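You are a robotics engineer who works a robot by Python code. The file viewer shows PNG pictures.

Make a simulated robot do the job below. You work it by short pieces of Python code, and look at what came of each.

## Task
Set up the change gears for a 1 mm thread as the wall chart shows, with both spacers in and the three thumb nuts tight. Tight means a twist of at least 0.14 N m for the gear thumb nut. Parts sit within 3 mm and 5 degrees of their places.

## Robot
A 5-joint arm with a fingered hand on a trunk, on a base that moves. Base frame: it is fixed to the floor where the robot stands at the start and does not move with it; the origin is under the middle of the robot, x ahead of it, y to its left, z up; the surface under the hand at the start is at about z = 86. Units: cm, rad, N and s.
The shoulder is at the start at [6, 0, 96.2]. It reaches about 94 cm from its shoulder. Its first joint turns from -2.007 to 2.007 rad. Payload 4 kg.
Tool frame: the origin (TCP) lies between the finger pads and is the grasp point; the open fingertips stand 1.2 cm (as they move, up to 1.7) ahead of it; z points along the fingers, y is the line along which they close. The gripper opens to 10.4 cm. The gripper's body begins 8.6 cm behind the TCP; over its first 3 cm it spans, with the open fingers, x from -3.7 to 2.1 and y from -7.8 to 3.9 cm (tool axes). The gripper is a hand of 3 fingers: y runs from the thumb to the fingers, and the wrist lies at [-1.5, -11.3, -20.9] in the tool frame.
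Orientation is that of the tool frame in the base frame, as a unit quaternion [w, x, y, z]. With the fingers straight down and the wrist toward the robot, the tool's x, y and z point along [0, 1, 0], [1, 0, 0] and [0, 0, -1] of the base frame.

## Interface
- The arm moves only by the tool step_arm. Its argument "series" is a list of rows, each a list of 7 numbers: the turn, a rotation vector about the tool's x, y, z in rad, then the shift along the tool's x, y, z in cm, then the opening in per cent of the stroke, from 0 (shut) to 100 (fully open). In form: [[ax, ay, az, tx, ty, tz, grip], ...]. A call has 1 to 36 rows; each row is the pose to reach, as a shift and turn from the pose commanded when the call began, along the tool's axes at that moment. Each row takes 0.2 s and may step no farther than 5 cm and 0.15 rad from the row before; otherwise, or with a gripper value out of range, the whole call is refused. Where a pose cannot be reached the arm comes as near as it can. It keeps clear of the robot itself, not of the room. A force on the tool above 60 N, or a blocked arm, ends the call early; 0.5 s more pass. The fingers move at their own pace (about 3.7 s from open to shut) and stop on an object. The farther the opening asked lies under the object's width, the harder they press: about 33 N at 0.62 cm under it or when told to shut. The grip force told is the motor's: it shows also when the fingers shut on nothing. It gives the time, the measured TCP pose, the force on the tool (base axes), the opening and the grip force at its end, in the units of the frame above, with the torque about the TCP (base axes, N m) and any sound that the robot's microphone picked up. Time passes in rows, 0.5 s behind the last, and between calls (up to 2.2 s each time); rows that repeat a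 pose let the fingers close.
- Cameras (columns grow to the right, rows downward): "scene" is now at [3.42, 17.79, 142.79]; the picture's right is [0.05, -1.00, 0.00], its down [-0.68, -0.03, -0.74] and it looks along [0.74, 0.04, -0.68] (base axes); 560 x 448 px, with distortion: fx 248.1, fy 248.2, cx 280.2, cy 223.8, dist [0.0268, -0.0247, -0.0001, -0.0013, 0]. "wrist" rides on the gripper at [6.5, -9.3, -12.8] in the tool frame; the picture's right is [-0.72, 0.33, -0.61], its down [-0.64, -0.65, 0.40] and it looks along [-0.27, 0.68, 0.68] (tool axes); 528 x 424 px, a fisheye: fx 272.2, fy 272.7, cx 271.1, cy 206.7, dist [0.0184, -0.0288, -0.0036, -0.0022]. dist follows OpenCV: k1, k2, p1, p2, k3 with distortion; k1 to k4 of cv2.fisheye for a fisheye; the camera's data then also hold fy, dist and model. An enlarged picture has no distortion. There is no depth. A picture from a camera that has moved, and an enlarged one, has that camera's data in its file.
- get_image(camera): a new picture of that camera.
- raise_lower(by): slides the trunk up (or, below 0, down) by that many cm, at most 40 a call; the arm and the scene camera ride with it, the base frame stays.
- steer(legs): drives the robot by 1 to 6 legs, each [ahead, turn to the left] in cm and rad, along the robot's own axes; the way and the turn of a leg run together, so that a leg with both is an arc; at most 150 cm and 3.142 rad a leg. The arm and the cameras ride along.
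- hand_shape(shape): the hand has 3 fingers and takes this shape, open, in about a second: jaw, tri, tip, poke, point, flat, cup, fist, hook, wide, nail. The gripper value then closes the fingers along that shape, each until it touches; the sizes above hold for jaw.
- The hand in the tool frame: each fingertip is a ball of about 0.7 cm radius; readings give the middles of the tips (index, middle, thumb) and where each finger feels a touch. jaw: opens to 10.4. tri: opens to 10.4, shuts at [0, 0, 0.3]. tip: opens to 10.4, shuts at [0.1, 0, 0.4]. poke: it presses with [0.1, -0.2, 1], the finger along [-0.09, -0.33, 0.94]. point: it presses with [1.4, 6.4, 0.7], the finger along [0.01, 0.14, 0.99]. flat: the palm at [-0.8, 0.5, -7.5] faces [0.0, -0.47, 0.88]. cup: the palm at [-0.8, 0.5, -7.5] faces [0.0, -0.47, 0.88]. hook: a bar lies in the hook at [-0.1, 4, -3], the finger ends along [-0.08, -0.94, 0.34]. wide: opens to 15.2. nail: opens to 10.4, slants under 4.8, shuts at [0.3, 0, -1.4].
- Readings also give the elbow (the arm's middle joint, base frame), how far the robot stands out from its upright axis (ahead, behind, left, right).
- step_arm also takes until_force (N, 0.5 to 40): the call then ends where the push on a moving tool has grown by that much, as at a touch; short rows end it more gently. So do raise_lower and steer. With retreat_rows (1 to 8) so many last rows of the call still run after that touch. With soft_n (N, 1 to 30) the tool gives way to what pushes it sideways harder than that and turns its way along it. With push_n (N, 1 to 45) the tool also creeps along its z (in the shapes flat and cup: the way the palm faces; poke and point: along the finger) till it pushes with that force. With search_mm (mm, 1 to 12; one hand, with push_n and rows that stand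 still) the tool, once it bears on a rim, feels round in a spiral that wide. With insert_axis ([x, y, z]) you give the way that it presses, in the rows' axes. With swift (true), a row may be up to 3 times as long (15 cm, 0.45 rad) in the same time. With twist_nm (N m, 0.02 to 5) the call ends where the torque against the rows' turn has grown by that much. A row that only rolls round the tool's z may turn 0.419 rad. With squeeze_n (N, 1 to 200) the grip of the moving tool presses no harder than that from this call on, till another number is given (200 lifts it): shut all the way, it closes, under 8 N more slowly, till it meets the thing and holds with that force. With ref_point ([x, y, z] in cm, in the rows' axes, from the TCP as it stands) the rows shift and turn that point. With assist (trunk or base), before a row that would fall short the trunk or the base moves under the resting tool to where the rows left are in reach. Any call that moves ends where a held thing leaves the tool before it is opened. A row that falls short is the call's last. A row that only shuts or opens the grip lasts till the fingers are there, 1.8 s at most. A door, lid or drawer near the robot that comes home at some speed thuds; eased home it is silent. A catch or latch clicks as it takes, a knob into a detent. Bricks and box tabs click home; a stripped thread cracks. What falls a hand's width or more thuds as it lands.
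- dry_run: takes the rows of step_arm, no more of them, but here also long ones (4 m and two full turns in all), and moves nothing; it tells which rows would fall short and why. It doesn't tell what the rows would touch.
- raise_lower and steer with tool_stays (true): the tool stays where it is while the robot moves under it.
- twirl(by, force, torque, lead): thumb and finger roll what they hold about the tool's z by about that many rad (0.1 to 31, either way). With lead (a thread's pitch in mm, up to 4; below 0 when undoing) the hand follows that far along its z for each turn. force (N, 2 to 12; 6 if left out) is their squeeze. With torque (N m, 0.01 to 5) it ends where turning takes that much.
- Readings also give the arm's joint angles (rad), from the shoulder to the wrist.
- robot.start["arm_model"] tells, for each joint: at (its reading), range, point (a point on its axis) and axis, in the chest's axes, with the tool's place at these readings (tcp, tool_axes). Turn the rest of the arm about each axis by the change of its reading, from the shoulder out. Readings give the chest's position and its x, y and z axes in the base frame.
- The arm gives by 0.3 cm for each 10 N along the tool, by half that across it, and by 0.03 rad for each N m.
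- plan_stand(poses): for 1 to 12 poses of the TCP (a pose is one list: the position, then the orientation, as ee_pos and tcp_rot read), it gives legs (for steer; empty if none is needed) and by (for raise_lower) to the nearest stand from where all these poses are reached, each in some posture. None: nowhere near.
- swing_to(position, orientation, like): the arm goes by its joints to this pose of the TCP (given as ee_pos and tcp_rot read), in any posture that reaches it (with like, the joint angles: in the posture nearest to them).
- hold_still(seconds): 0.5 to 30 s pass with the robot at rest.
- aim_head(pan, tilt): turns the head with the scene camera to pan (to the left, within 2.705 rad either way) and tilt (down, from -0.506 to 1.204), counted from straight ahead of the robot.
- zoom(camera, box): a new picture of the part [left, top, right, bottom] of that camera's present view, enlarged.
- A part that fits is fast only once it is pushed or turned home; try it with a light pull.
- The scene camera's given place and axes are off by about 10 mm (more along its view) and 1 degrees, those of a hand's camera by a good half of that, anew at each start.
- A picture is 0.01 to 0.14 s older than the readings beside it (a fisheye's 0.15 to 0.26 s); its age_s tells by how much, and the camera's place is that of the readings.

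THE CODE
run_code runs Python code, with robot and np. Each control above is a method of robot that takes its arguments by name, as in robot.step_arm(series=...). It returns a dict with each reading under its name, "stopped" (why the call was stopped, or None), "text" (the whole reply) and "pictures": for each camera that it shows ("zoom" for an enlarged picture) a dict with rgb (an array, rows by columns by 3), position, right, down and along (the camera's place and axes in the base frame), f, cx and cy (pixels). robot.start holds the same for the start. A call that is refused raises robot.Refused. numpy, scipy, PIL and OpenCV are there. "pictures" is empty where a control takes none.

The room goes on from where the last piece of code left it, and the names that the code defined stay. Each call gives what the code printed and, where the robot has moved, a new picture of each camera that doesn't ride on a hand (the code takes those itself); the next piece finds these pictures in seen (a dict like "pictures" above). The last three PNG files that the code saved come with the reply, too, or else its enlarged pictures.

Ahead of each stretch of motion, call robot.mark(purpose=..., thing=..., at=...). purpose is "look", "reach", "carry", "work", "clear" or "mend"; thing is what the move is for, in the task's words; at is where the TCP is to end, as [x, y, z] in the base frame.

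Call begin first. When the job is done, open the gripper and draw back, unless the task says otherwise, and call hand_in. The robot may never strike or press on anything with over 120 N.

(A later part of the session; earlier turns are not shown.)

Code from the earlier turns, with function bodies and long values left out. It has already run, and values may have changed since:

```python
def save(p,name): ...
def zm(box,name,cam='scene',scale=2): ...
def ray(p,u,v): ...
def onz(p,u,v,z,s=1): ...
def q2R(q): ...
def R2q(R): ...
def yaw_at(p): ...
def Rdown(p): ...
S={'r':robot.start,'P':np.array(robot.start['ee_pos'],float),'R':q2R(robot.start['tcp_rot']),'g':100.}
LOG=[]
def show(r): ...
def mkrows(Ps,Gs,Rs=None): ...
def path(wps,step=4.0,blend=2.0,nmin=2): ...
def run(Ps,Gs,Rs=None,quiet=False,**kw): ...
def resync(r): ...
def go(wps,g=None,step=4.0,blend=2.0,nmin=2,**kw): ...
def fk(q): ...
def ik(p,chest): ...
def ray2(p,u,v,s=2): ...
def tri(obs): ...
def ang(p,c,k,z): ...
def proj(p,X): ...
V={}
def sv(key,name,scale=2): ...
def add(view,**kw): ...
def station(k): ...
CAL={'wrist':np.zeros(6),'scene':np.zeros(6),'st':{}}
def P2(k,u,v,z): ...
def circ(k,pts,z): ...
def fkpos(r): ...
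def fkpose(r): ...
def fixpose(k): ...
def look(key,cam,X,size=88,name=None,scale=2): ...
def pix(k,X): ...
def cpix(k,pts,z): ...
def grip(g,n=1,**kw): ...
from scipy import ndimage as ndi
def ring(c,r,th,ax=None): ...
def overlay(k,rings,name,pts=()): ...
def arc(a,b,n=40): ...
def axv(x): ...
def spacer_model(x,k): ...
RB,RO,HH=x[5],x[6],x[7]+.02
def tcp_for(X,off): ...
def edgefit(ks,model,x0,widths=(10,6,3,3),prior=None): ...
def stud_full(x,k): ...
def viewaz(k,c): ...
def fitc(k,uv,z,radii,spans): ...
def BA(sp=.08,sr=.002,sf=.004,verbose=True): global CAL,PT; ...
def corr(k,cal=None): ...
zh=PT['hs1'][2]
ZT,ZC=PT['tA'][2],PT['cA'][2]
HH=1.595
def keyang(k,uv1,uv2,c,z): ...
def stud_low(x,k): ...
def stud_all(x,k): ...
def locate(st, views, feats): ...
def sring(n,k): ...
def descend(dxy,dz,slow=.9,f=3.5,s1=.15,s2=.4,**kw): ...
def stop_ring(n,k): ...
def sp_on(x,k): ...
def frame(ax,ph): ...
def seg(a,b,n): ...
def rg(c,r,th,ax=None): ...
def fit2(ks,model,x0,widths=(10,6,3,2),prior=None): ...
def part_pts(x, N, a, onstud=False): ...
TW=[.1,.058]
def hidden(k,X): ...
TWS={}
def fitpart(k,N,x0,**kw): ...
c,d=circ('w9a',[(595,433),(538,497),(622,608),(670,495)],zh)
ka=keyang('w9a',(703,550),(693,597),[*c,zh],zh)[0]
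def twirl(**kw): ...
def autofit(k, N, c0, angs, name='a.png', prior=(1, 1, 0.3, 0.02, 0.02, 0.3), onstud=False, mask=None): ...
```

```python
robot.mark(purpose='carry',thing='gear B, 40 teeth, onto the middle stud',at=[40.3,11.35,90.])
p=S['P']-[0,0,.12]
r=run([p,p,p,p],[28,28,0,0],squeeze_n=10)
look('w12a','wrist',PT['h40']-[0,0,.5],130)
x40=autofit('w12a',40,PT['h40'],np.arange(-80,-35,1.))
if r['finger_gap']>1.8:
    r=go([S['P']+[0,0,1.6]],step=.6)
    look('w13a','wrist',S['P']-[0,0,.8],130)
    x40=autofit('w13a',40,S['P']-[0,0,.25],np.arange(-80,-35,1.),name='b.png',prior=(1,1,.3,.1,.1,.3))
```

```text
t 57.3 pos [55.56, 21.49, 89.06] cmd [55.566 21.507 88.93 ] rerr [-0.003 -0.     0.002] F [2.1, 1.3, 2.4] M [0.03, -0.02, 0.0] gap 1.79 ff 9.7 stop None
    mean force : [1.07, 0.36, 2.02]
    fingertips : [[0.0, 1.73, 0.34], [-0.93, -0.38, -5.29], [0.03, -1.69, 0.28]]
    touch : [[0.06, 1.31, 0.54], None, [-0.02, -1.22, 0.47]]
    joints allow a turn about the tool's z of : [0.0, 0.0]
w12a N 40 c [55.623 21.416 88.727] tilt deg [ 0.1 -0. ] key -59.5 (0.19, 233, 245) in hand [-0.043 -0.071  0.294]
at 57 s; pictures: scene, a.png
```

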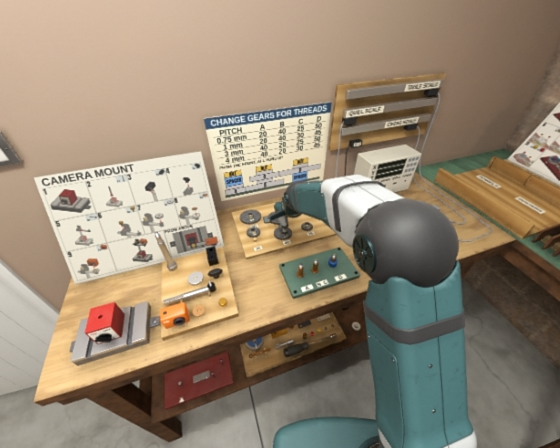

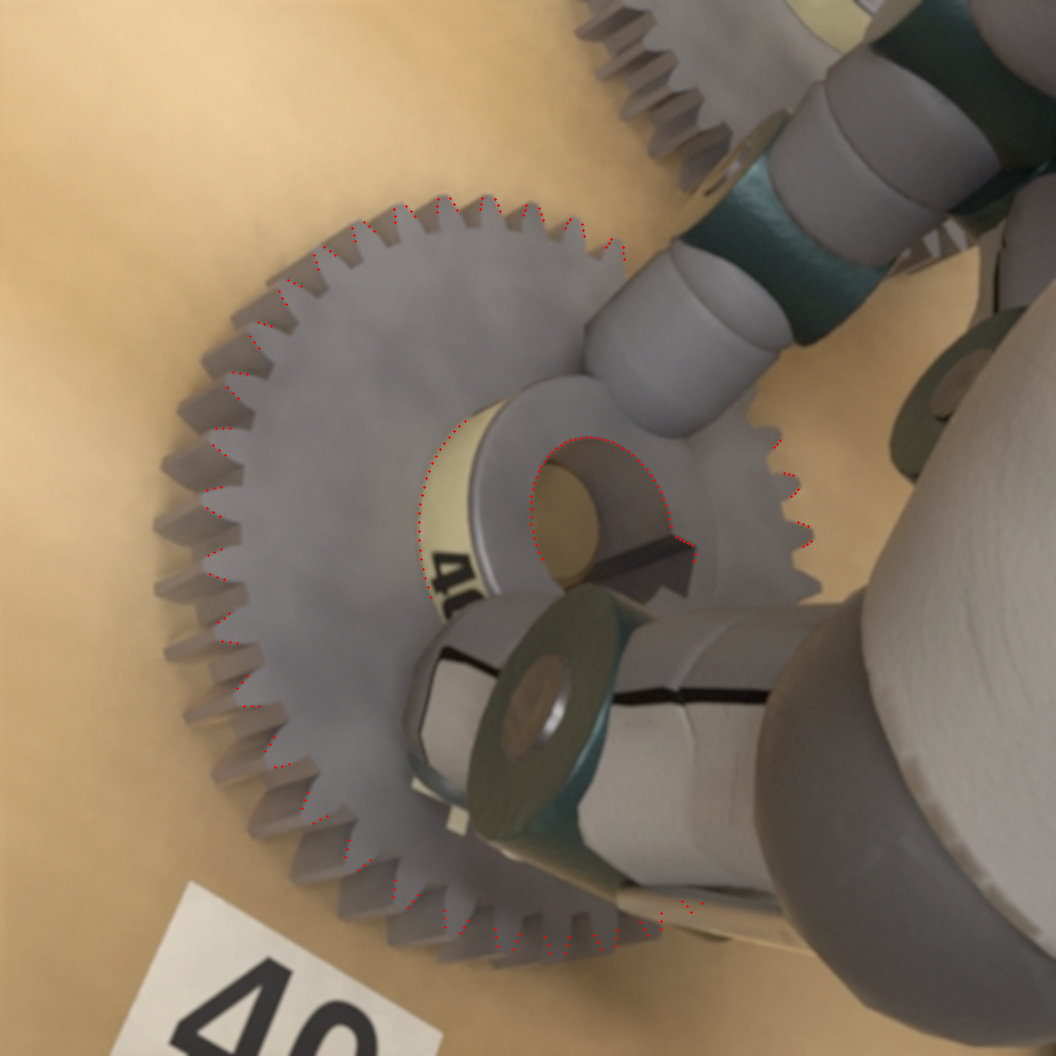

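```python
Ps=list(path([S['P']+[0,0,.8]],step=.3)); Ps+=[Ps[-1]]*2
r=run(Ps,[0]*len(Ps))
look('w13a','wrist',S['P']-[0,0,.8],130)
x40=autofit('w13a',40,S['P']-[0,0,.3],np.arange(-80,-35,1.),name='b.png',prior=(1,1,.3,.1,.1,.3))
```

```text
t 59.1 pos [55.58, 21.48, 89.69] cmd [55.58 21.48 89.69] rerr [0.    0.    0.001] F [0.1, -0.4, -0.1] M [-0.02, 0.0, -0.01] gap 1.14 ff 0.2 stop stopped in row 7: the held thing left the tool; the commanded pose is now the measured one
    mean force : [0.08, -0.02, -0.45]
    fingertips : [[0.04, 0.89, 0.25], [-0.9, -0.3, -5.65], [0.04, -0.87, 0.2]]
    joints allow a turn about the tool's z of : [0.0, 0.0]
    stopped in row 7 : the held thing left the tool; the commanded pose is now the measured one
w13a N 40 c [55.477 21.572 88.756] tilt deg [ 0.1 -0.1] key -44.2 (0.19, 228, 247) in hand [ 0.082 -0.146  0.996]
at 59 s; pictures: scene, b.png
```

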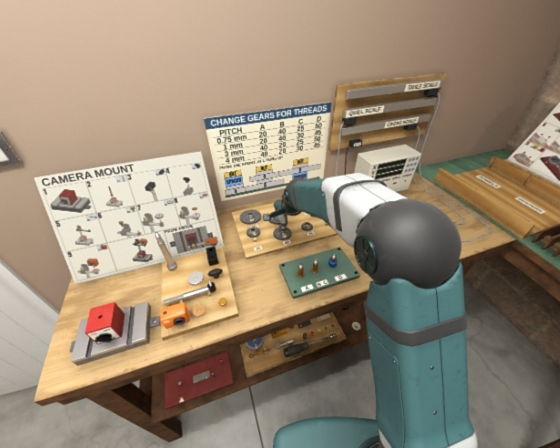

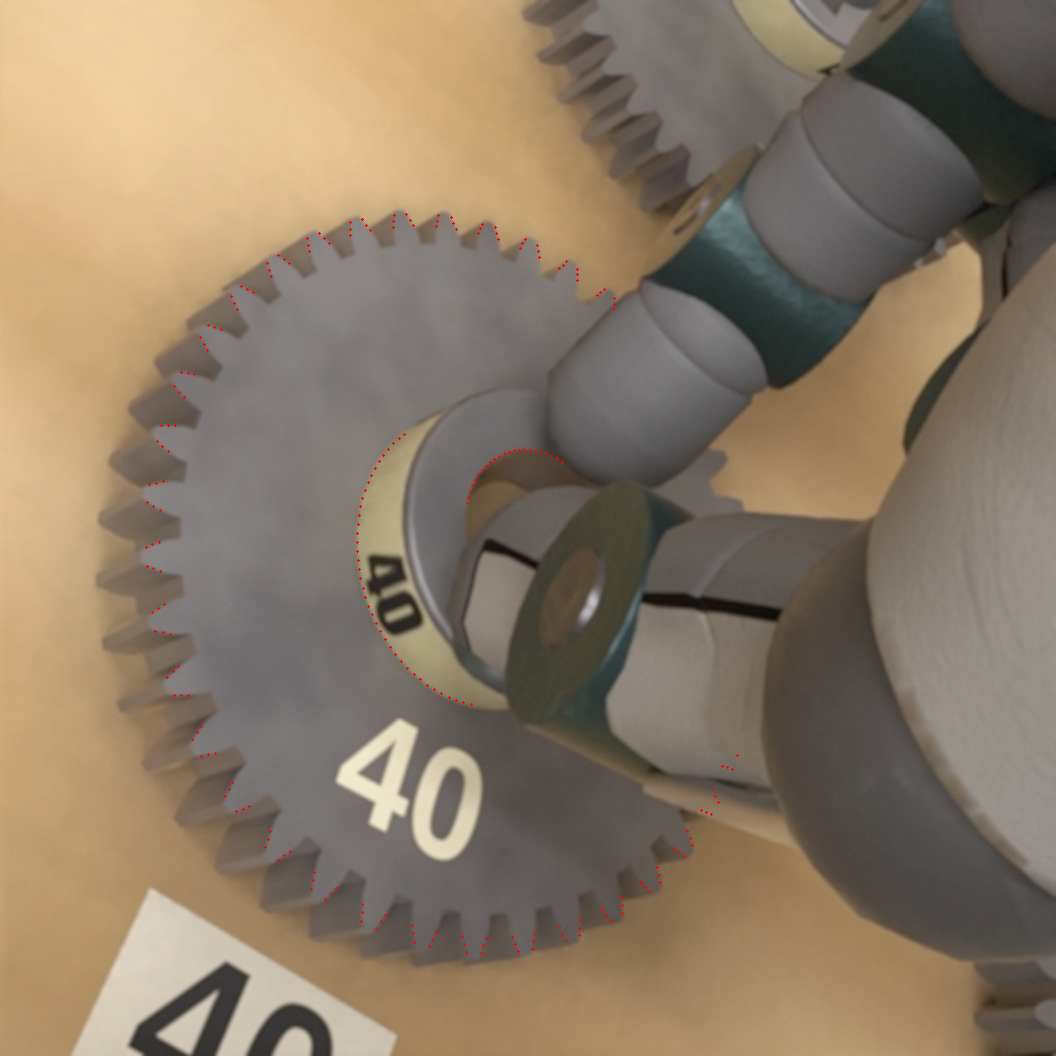

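```python
robot.mark(purpose='mend',thing='gear B, grip its hub anew with the nail pinch',at=[55.6,21.3,88.])
r=go([S['P']+[0,0,1.3]],g=20,step=1.)
r=robot.hand_shape(shape='nail'); S['r']=r; S['g']=100; show(r)
r=grip(32,3)
look('w14a','wrist',S['P']-[0,0,.5],150,'a.png'); look('s14a','scene',S['P'],60,'b.png')
```

```text
t 60.3 pos [55.52, 21.52, 91.09] cmd [55.58 21.48 90.99] rerr [0.    0.    0.002] F [0.2, 0.4, -0.7] M [-0.02, 0.0, -0.02] gap 2.23 ff 0.1 stop None
    fingertips : [[0.0, 1.87, 0.39], [-0.93, -0.36, -4.74], [0.09, -1.98, 0.29]]
    joints allow a turn about the tool's z of : [0.0, 0.0]
t 61.2 pos [55.53, 21.52, 91.09] cmd [55.58 21.48 90.99] rerr [0.    0.    0.002] F [-0.1, -0.1, -0.5] M [-0.01, 0.0, 0.0] gap 9.22 ff 0.0 stop None
    fingertips : [[-0.07, 5.85, 0.24], [-0.93, -0.36, -4.74], [-0.02, -5.84, 0.2]]
t 63.5 pos [55.53, 21.52, 91.09] cmd [55.58 21.48 90.99] rerr [0.    0.    0.002] F [0.2, 0.7, 0.7] M [-0.01, 0.01, 0.03] gap 3.2 ff 0.0 stop None
    mean force : [0.02, 0.06, 0.4]
    fingertips : [[0.19, 2.4, -1.44], [-0.85, -0.37, -4.71], [0.12, -2.43, -1.57]]
    joints allow a turn about the tool's z of : [0.0, 0.0]
at 63 s; pictures: scene, a.png, b.png
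```

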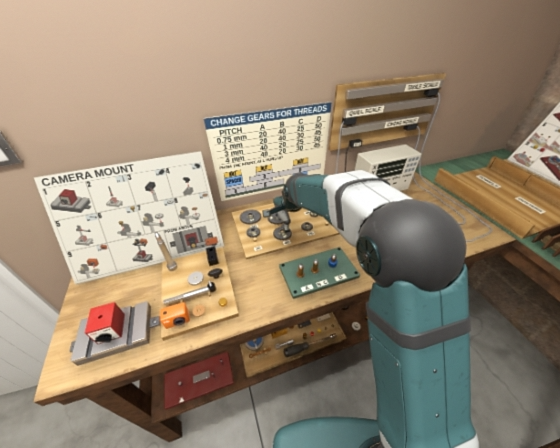

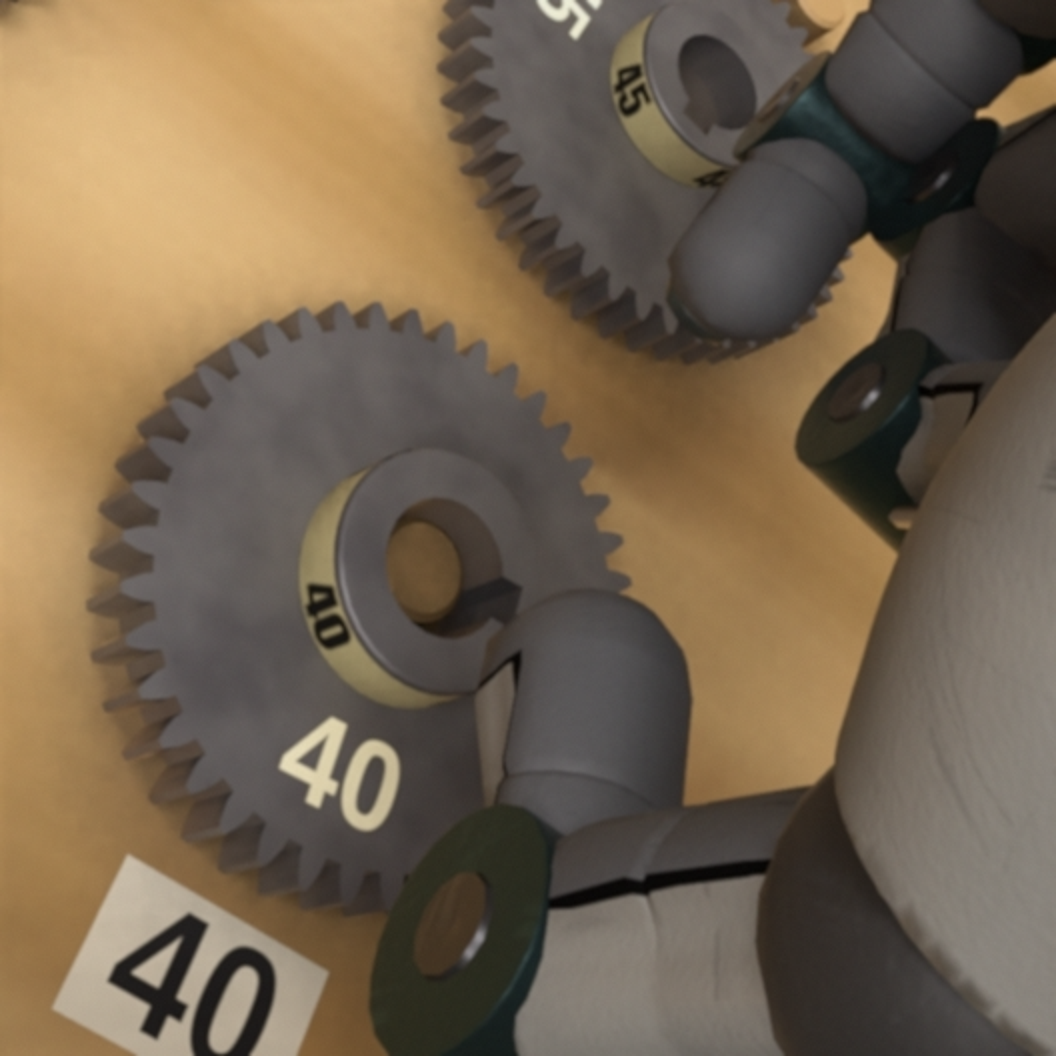

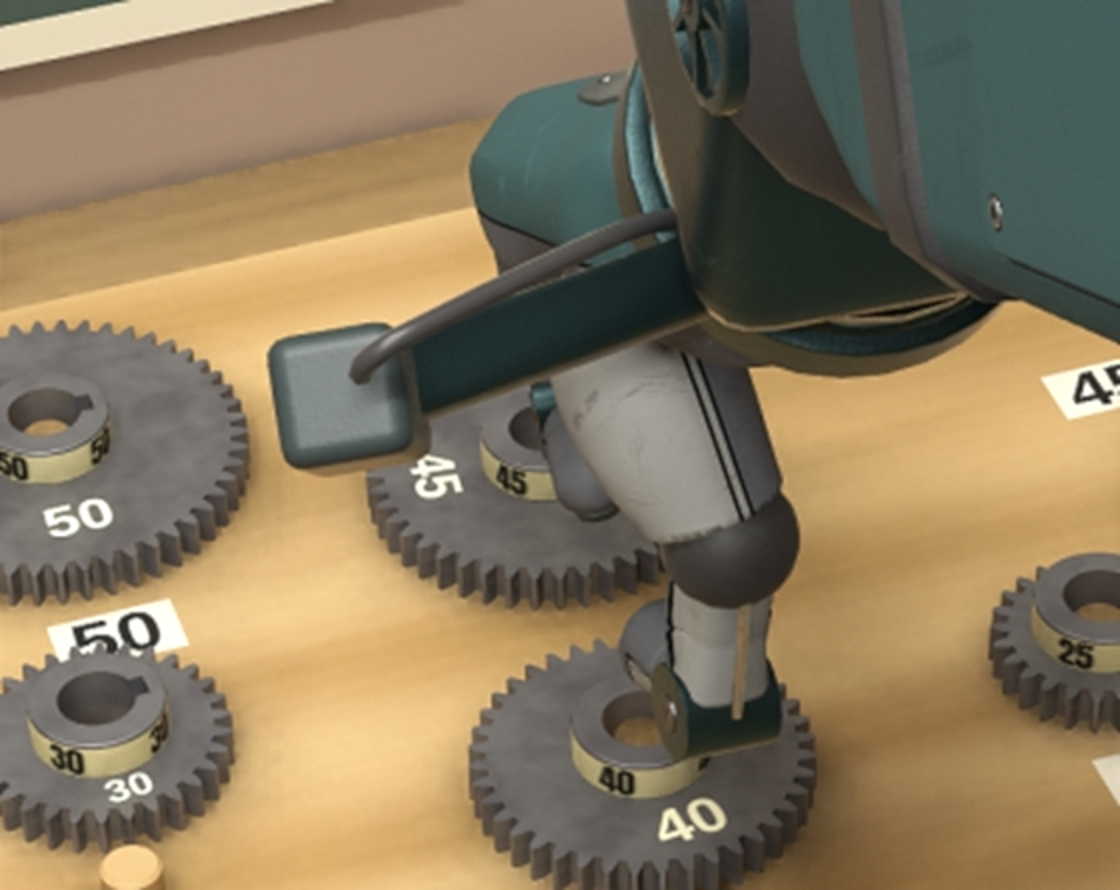

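```python
_hid=hidden
def hidden(k,X):
    if 'r' not in V[k] or V[k]['r']['shape']!='nail': return _hid(k,X)
    r=V[k]['r']; Pt,Rt=fkpose(r); ft=np.array(r['fingertips']); o=corr(k)['position']; h=np.zeros(len(X),bool)
    j=ft[2]+[0,-1.9,-.9]
    balls=[(ft[2]+(j-ft[2])*t,.95+.15*t) for t in np.linspace(0,1,5)]+[(j+np.array([0,.3,-3.5])*t,1.05) for t in np.linspace(0,1,7)]+[(ft[0]+np.array([0,.6,-.8])*t,.85+.1*min(1,t)) for t in np.arange(0,2.6,.5)]+[(ft[0]+np.array([0,1.2,-1.6-t]),1.) for t in np.arange(0,4,.5)]
    D=X-o; L=np.linalg.norm(D,axis=1); D=D/L[:,None]
    for c,rad in balls:
        c=Pt+Rt@c-o; t=D@c; h|=(np.linalg.norm(c-D*t[:,None],axis=1)<rad)&(t<L+.3)
    return h
x40=autofit('w14a',40,PT['h40'],np.arange(-66,-57,1.))
def inhand(k,x):
    Pt,Rt=fkpose(V[k]['r']); st=CAL['st'].get(station(k),np.zeros(6))[:3]; return Rt.T@(x[:3]-Pt-st)
h=inhand('w14a',x40); d=S['R']@(h-np.array([.2,-.05,-1.6])); tg=S['P']+d; print(tg)
r=go([tg+[0,0,1.8],tg+[0,0,.45]],step=1.4,blend=.5)
r=descend([0,0],.75,slow=.75,f=2.2,s1=.075)
look('w15a','wrist',PT['h40']-[0,0,.5],150)
x40=autofit('w15a',40,PT['h40'],np.arange(-66,-57,1.))
```

```text
w14a N 40 c [55.472 21.537 88.733] tilt deg [ 0.3 -0.1] key -62.2 (0.19, 280, 295) in hand [ 0.049 -0.109  2.3  ]
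[55.573 21.318 87.09 ]
t 64.6 pos [55.7, 21.35, 87.64] cmd [55.573 21.318 87.54 ] rerr [ 0.     0.    -0.001] F [-0.1, 1.1, 0.6] M [0.0, -0.02, -0.01] gap 3.21 ff 0.1 stop None
    fingertips : [[0.19, 2.4, -1.44], [-0.85, -0.37, -4.71], [0.12, -2.43, -1.57]]
    joints allow a turn about the tool's z of : [0.0, 0.0]
t 67.2 pos [55.64, 21.41, 87.16] cmd [55.64 21.41 87.16] rerr [-0.003 -0.    -0.   ] F [-0.4, -0.1, 1.6] M [0.03, -0.03, 0.0] gap 3.21 ff 0.0 stop stopped in row 10: the force on the tool changed by as much as was asked; the commanded pose now lies on the row's line, as far along as the tool got
    fingertips : [[0.19, 2.4, -1.44], [-0.85, -0.37, -4.71], [0.12, -2.43, -1.57]]
    touch : [[0.52, 1.98, -0.71], None, None]
    joints allow a turn about the tool's z of : [0.0, 0.0]
    stopped in row 10 : the force on the tool changed by as much as was asked; the commanded pose now lies on the row's line, as far along as the tool got
fk [55.636 21.337 87.187]
w15a N 40 c [55.515 21.545 88.794] tilt deg [ 0.1 -0.1] key -62.2 (0.19, 241, 263) in hand [ 0.236 -0.047 -1.606]
at 67 s; pictures: scene, a.png
```

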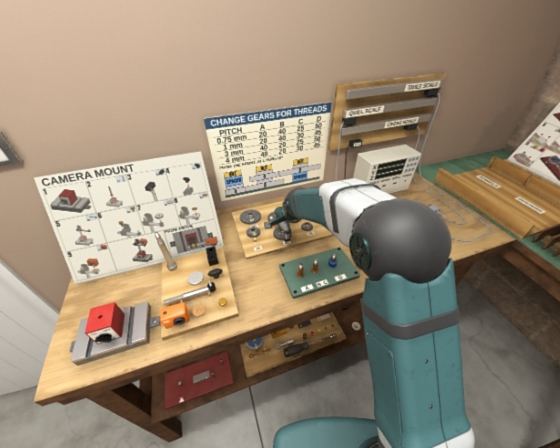

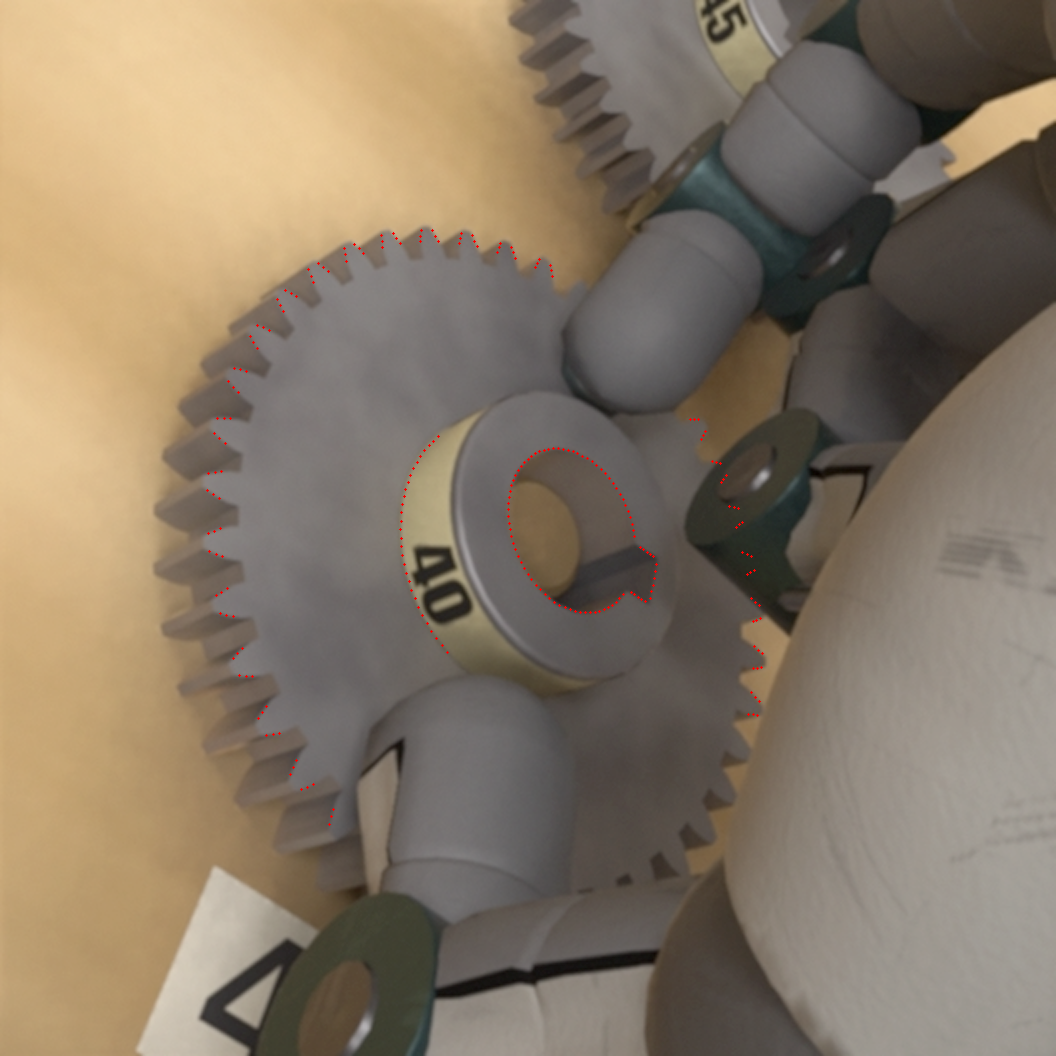

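```python
S['P']=np.array([tg[0],tg[1],87.13]); S['R']=Rdown(S['P'])
def descend(dxy,dz,slow=.9,f=3.5,s1=.15,s2=.4,Rf=None,**kw):
    d=list(np.arange(s1,min(slow,dz)+1e-6,s1)) or [0.]
    while d[-1]<dz-1e-6:
        rem=dz-d[-1]; d.append(d[-1]+min(rem,s2 if rem>.7 else .2))
    p0=S['P'].copy(); Ps=[p0+np.r_[np.array(dxy,float),-v] for v in d]
    Rr=Rdown(Ps[-1])@(Rdown(p0).T@S['R']) if Rf is None else Rf
    r=run(Ps,[S['g']]*len(Ps),[Rr]*len(Ps),until_force=f,quiet=True,**kw)
    if r['stopped']:
        S['P']=np.r_[Ps[-1][:2],(r['ee_pos'][2]+fkpose(r)[0][2])/2-.04]; S['R']=Rr
    show(r); print('fk',fkpose(r)[0],'went',p0[2]-S['P'][2]); return r
robot.mark(purpose='work',thing='gear B, turn its keyway to suit the key',at=[float(v) for v in S['P']])
r=twirl(by=-0.2,force=7)
look('w16a','wrist',PT['h40']-[0,0,.5],150)
x40=autofit('w16a',40,PT['h40'],np.arange(-70,-40,1.))
```

```text
t 74.7 pos [55.65, 21.41, 87.14] cmd [55.573 21.318 87.13 ] rerr [ 0.  0. -0.] F [0.3, -0.4, -0.5] M [-0.01, -0.01, 0.0] gap 2.8 ff 0.1 stop None
    mean force : [1.31, 0.61, 1.11]
    fingertips : [[0.37, 2.11, -1.41], [-0.9, -0.3, -5.0], [0.23, -2.13, -1.59]]
    touch : [[0.75, 1.65, -0.76], None, None]
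    fingers rolled : -0.175
    strokes : 2
w16a N 40 c [55.536 21.551 88.809] tilt deg [ 0.  -0.1] key -51.3 (0.19, 232, 249) in hand [ 0.112 -0.021 -1.622]
at 75 s; pictures: scene, a.png
```

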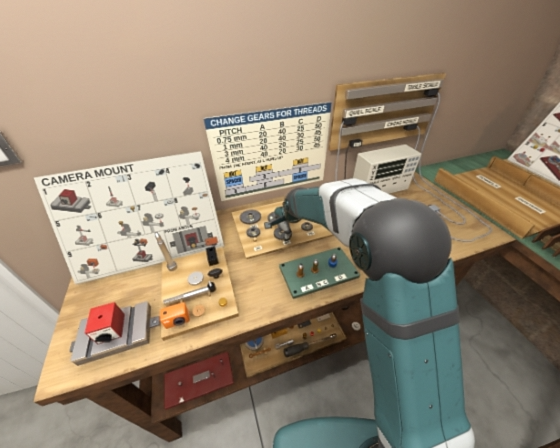

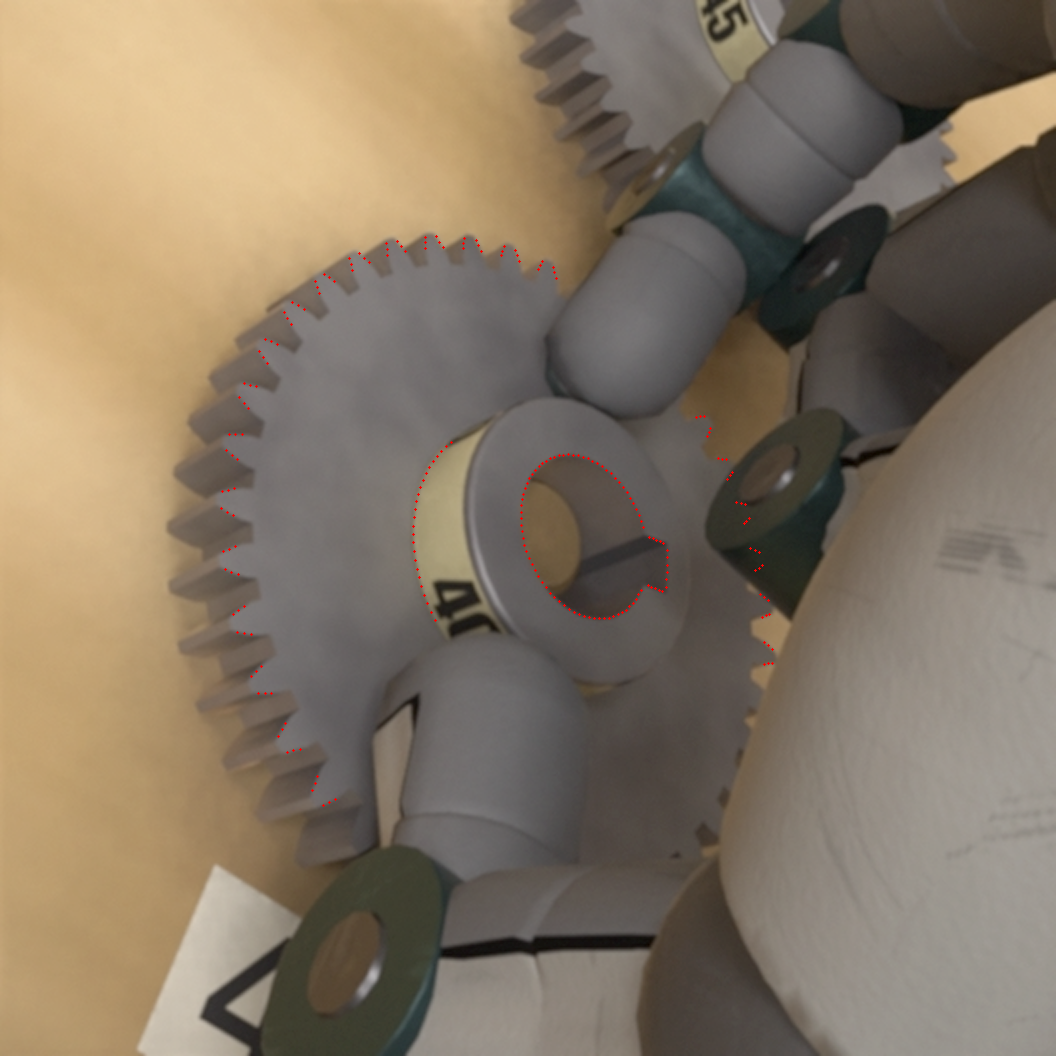

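```python
r=twirl(by=0.1,force=7)
look('w17a','wrist',PT['h40']-[0,0,.5],150)
x40=autofit('w17a',40,PT['h40'],np.arange(-70,-40,1.))
```

```text
t 82.0 pos [55.65, 21.41, 87.14] cmd [55.573 21.318 87.13 ] rerr [ 0.  0. -0.] F [0.3, 0.4, 0.6] M [0.0, 0.0, -0.01] gap 2.67 ff 0.0 stop None
    mean force : [1.48, 0.61, 0.99]
    fingertips : [[1.0, 2.11, -1.43], [-0.91, -0.21, -5.14], [-0.38, -1.95, -1.52]]
    touch : [[1.03, 2.1, -0.74], None, None]
    fingers rolled : 0.087
    strokes : 2
w17a N 40 c [55.597 21.602 88.692] tilt deg [ 0.1 -0.1] key -59.8 (0.2, 255, 277) in hand [ 0.264  0.065 -1.627]
at 82 s; pictures: scene, a.png
```

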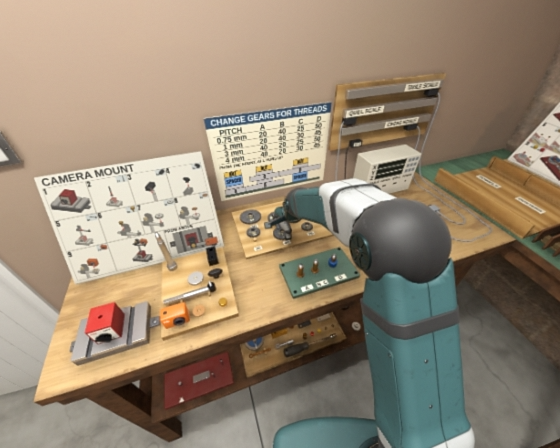

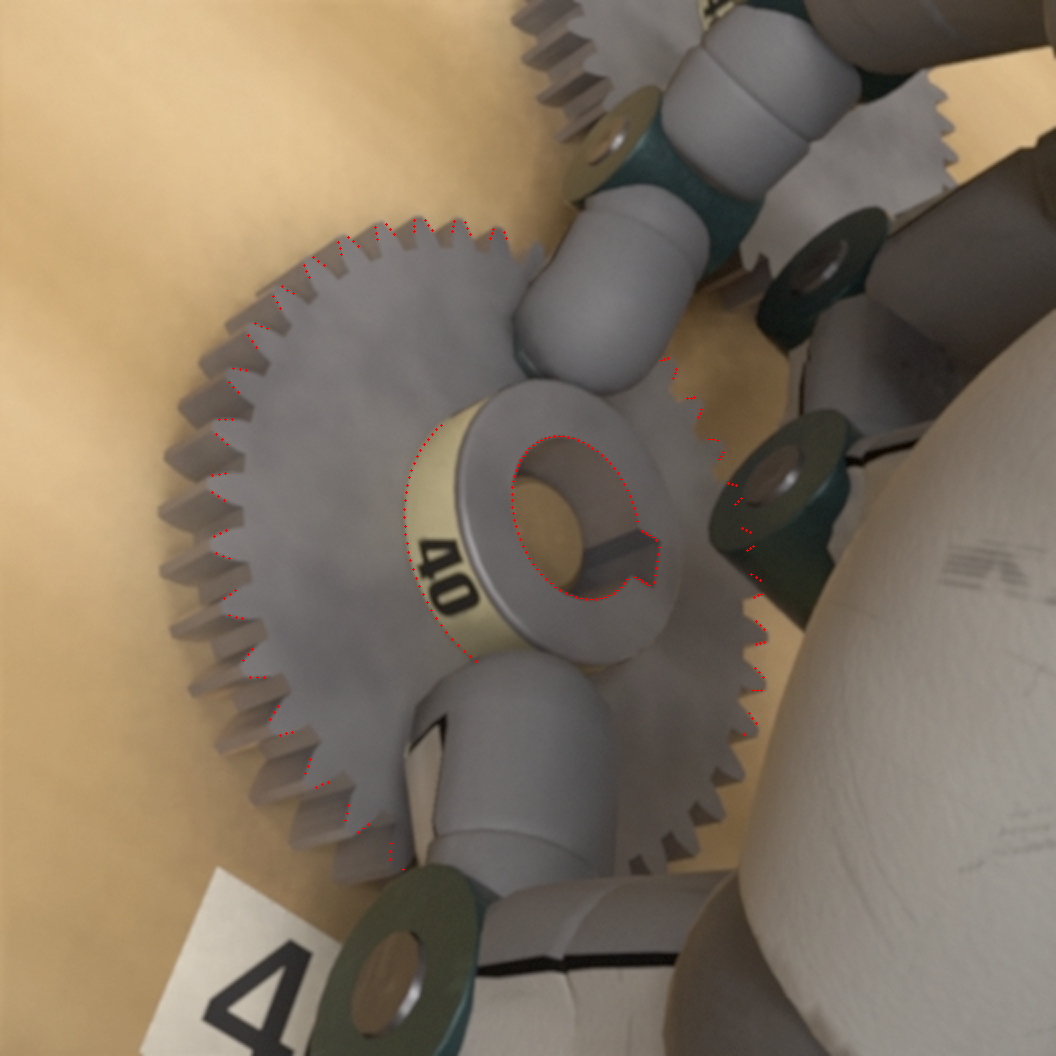

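```python
robot.mark(purpose='carry',thing='gear B, 40 teeth, onto the middle stud',at=[40.4,11.2,89.5])
p=S['P'].copy()
r=run([p+[0,0,.15],p+[0,0,.15],p+[0,0,.15],p-[0,0,.08]],[27,31,31,31])
r=grip(0,3,squeeze_n=9,push_n=3)
S['P']=np.r_[p[:2],(r['ee_pos'][2]+fkpose(r)[0][2])/2-.08]; S['R']=Rdown(S['P'])
look('w18a','wrist',PT['h40']-[0,0,.5],150)
x40=autofit('w18a',40,PT['h40'],np.arange(-70,-45,1.))
r=go([S['P']+[0,0,.9]],step=.5)
r=grip(0,3)
look('w19a','wrist',S['P']+[0,0,1],150)
x40=autofit('w19a',40,S['P']+[0,0,1.6],np.arange(-70,-45,1.),name='b.png',prior=(1,1,.3,.1,.1,.3))
```

```text
t 83.2 pos [55.67, 21.37, 87.14] cmd [55.573 21.318 87.05 ] rerr [-0.002 -0.003 -0.001] F [-0.6, 0.5, 2.1] M [0.01, -0.04, 0.04] gap 3.19 ff 0.1 stop None
    fingertips : [[0.13, 2.26, -1.39], [-0.8, -0.41, -4.68], [0.15, -2.41, -1.47]]
    touch : [[0.65, 1.89, -0.68], None, None]
    joints allow a turn about the tool's z of : [0.0, 0.0]
t 85.4 pos [55.63, 21.35, 87.13] cmd [55.63 21.35 87.13] rerr [-0.002  0.001 -0.001] F [3.4, -2.2, 3.6] M [0.06, -0.04, 0.0] gap 2.12 ff 8.8 stop None
    mean force : [2.71, -1.79, 3.27]
    fingertips : [[0.16, 1.81, -1.43], [-0.85, -0.34, -5.8], [0.2, -1.82, -1.61]]
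    touch : [[0.29, 1.33, -1.05], None, [0.27, -1.19, -1.26]]
    joints allow a turn about the tool's z of : [0.0, 0.0]
w18a N 40 c [55.5   21.636 88.797] tilt deg [-0.  0.] key -59.3 (0.19, 225, 242) in hand [ 0.328 -0.094 -1.687]
t 86.4 pos [55.71, 21.38, 87.78] cmd [55.573 21.318 87.94 ] rerr [ 0.003  0.    -0.003] F [0.7, -0.9, -2.0] M [0.01, 0.0, 0.0] gap 1.99 ff 9.0 stop None
    fingertips : [[0.19, 1.82, -1.38], [-0.85, -0.34, -5.8], [0.3, -1.76, -1.54]]
    touch : [[0.16, 1.28, -1.25], None, [0.14, -1.21, -1.17]]
    joints allow a turn about the tool's z of : [0.0, 0.0]
t 87.0 pos [55.73, 21.36, 87.78] cmd [55.573 21.318 87.94 ] rerr [ 0.003  0.    -0.003] F [0.1, 0.2, -3.1] M [0.01, -0.05, -0.01] gap 1.99 ff 9.4 stop None
    mean force : [0.63, -0.4, -1.84]
    fingertips : [[0.19, 1.82, -1.38], [-0.85, -0.34, -5.8], [0.3, -1.76, -1.54]]
    touch : [[0.19, 1.23, -1.19], None, [0.16, -1.13, -1.24]]
    joints allow a turn about the tool's z of : [0.0, 0.0]
w19a N 40 c [55.51  21.689 89.353] tilt deg [-0.5  2.1] key -60.8 (0.19, 223, 230) in hand [ 0.38  -0.103 -1.581]
at 87 s; pictures: scene, a.png, b.png
```

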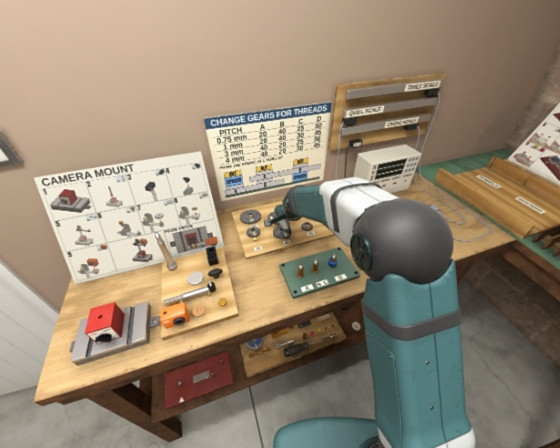

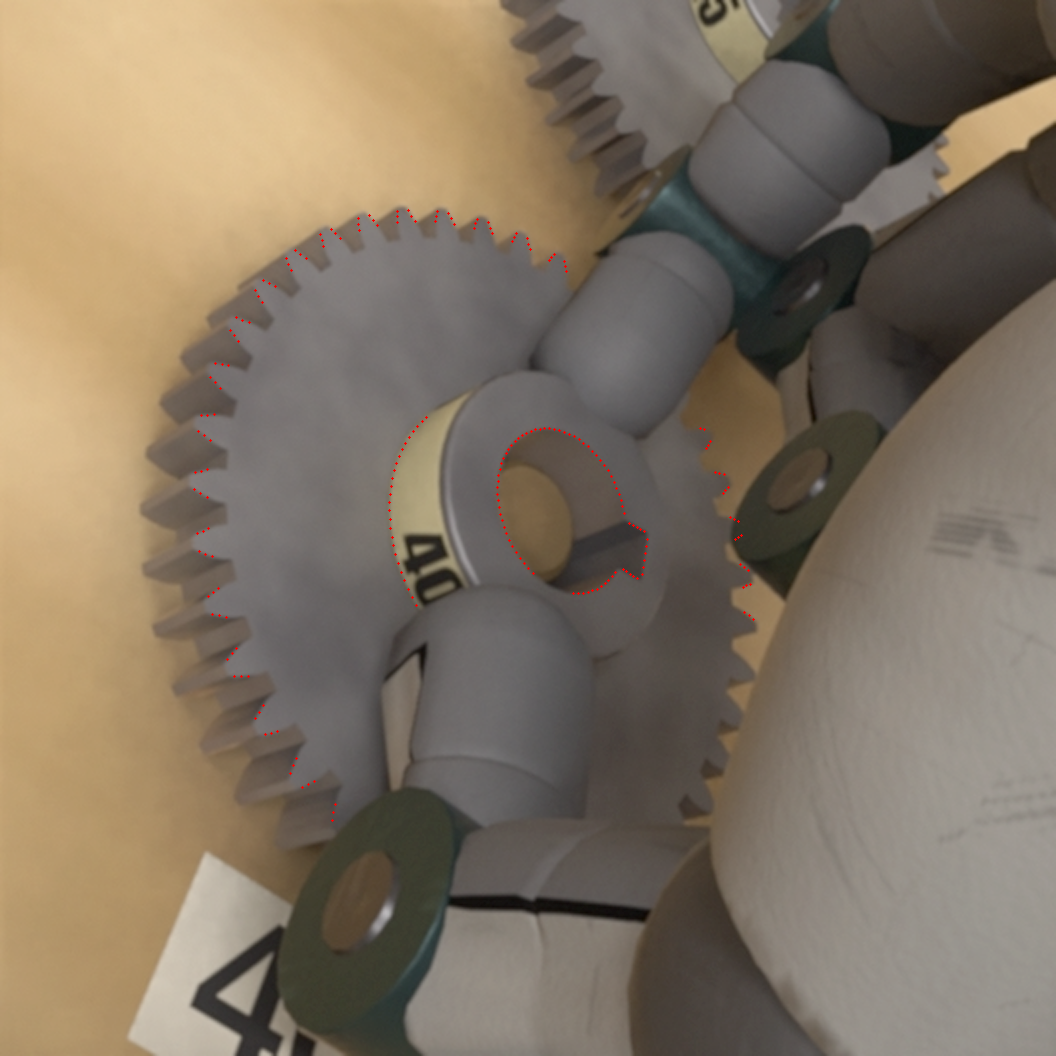

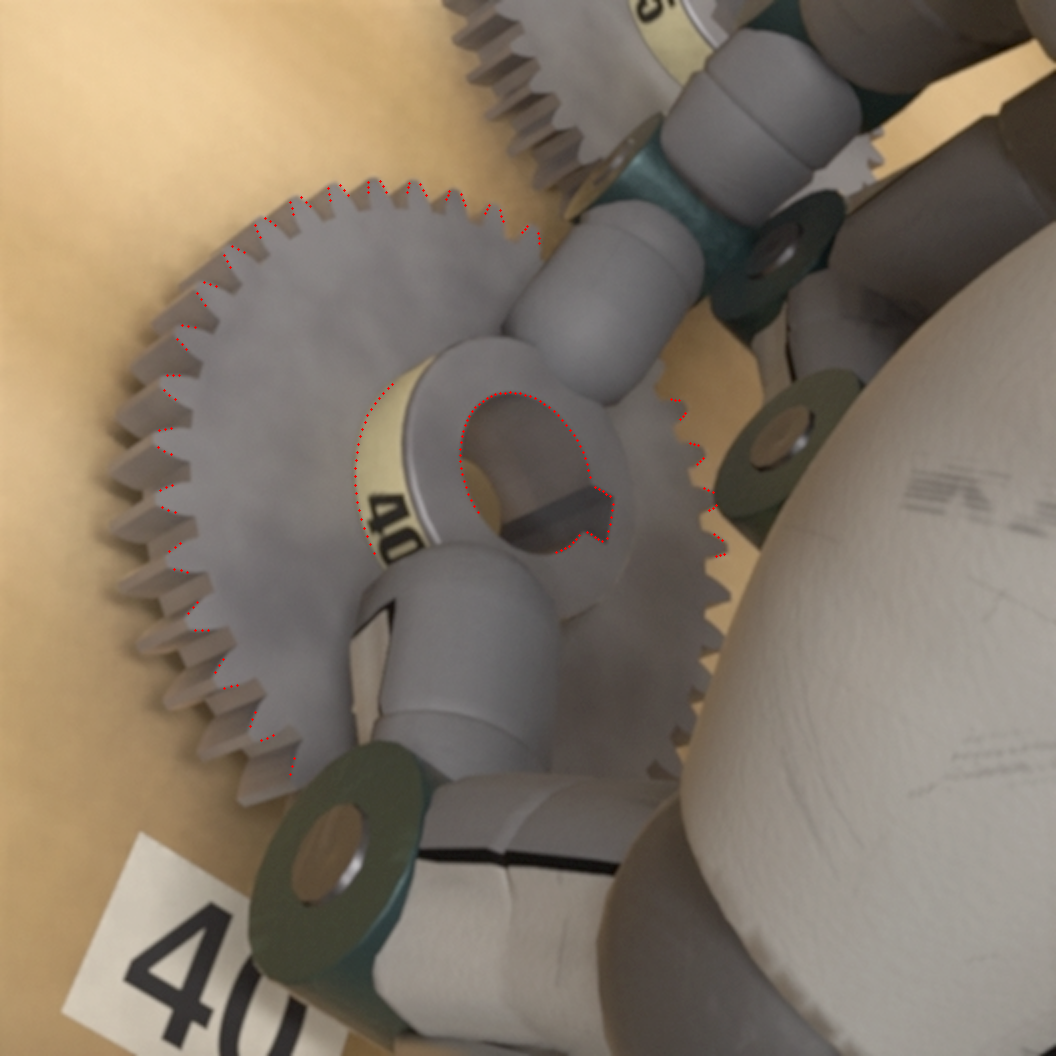

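```python
def bottom(x): return x[:3]-axv(x)*HH
Pt,Rt=fkpose(S['r']); offb=Rt.T@(bottom(x40)-Pt); print(offb)
tg=tcp_for([*PT['tB'][:2],ZT+.5],offb)
p=S['P'].copy()
r=go([p+[0,0,2.2],np.r_[p[:2]*.45+tg[:2]*.55,93.7],np.r_[tg[:2],93.6],tg],blend=[1.2,3,.7],step=2.4)
look('w20a','wrist',S['P']+[0,0,1],150)
x40=autofit('w20a',40,S['P']+S['R']@inhand('w19a',x40),np.arange(-80,-55,1.),name='a.png',prior=(1,1,.3,.1,.1,.3))
look('w20b','wrist',PT['tA']-[0,0,2],110,'b.png'); look('w20c','wrist',PT['cB']+[-2,0,0],150,'c.png')
```

```text
[ 0.321 -0.107  0.013]
t 90.2 pos [40.61, 11.15, 92.57] cmd [40.593 11.088 92.852] rerr [0.004 0.002 0.001] F [-0.3, 0.6, -0.9] M [0.02, -0.01, 0.0] gap 2.02 ff 9.0 stop None
    fingertips : [[0.19, 1.82, -1.38], [-0.87, -0.16, -5.87], [0.19, -1.82, -1.54]]
    touch : [[0.16, 1.2, -1.04], None, [0.23, -1.16, -1.15]]
    joints allow a turn about the tool's z of : [0.0, 0.0]
w20a N 40 c [40.441 11.51  94.365] tilt deg [-1.2  1.2] key -65.9 (0.2, 229, 239) in hand [ 0.356 -0.141 -1.599]
at 90 s; pictures: scene, a.png, b.png, c.png
```

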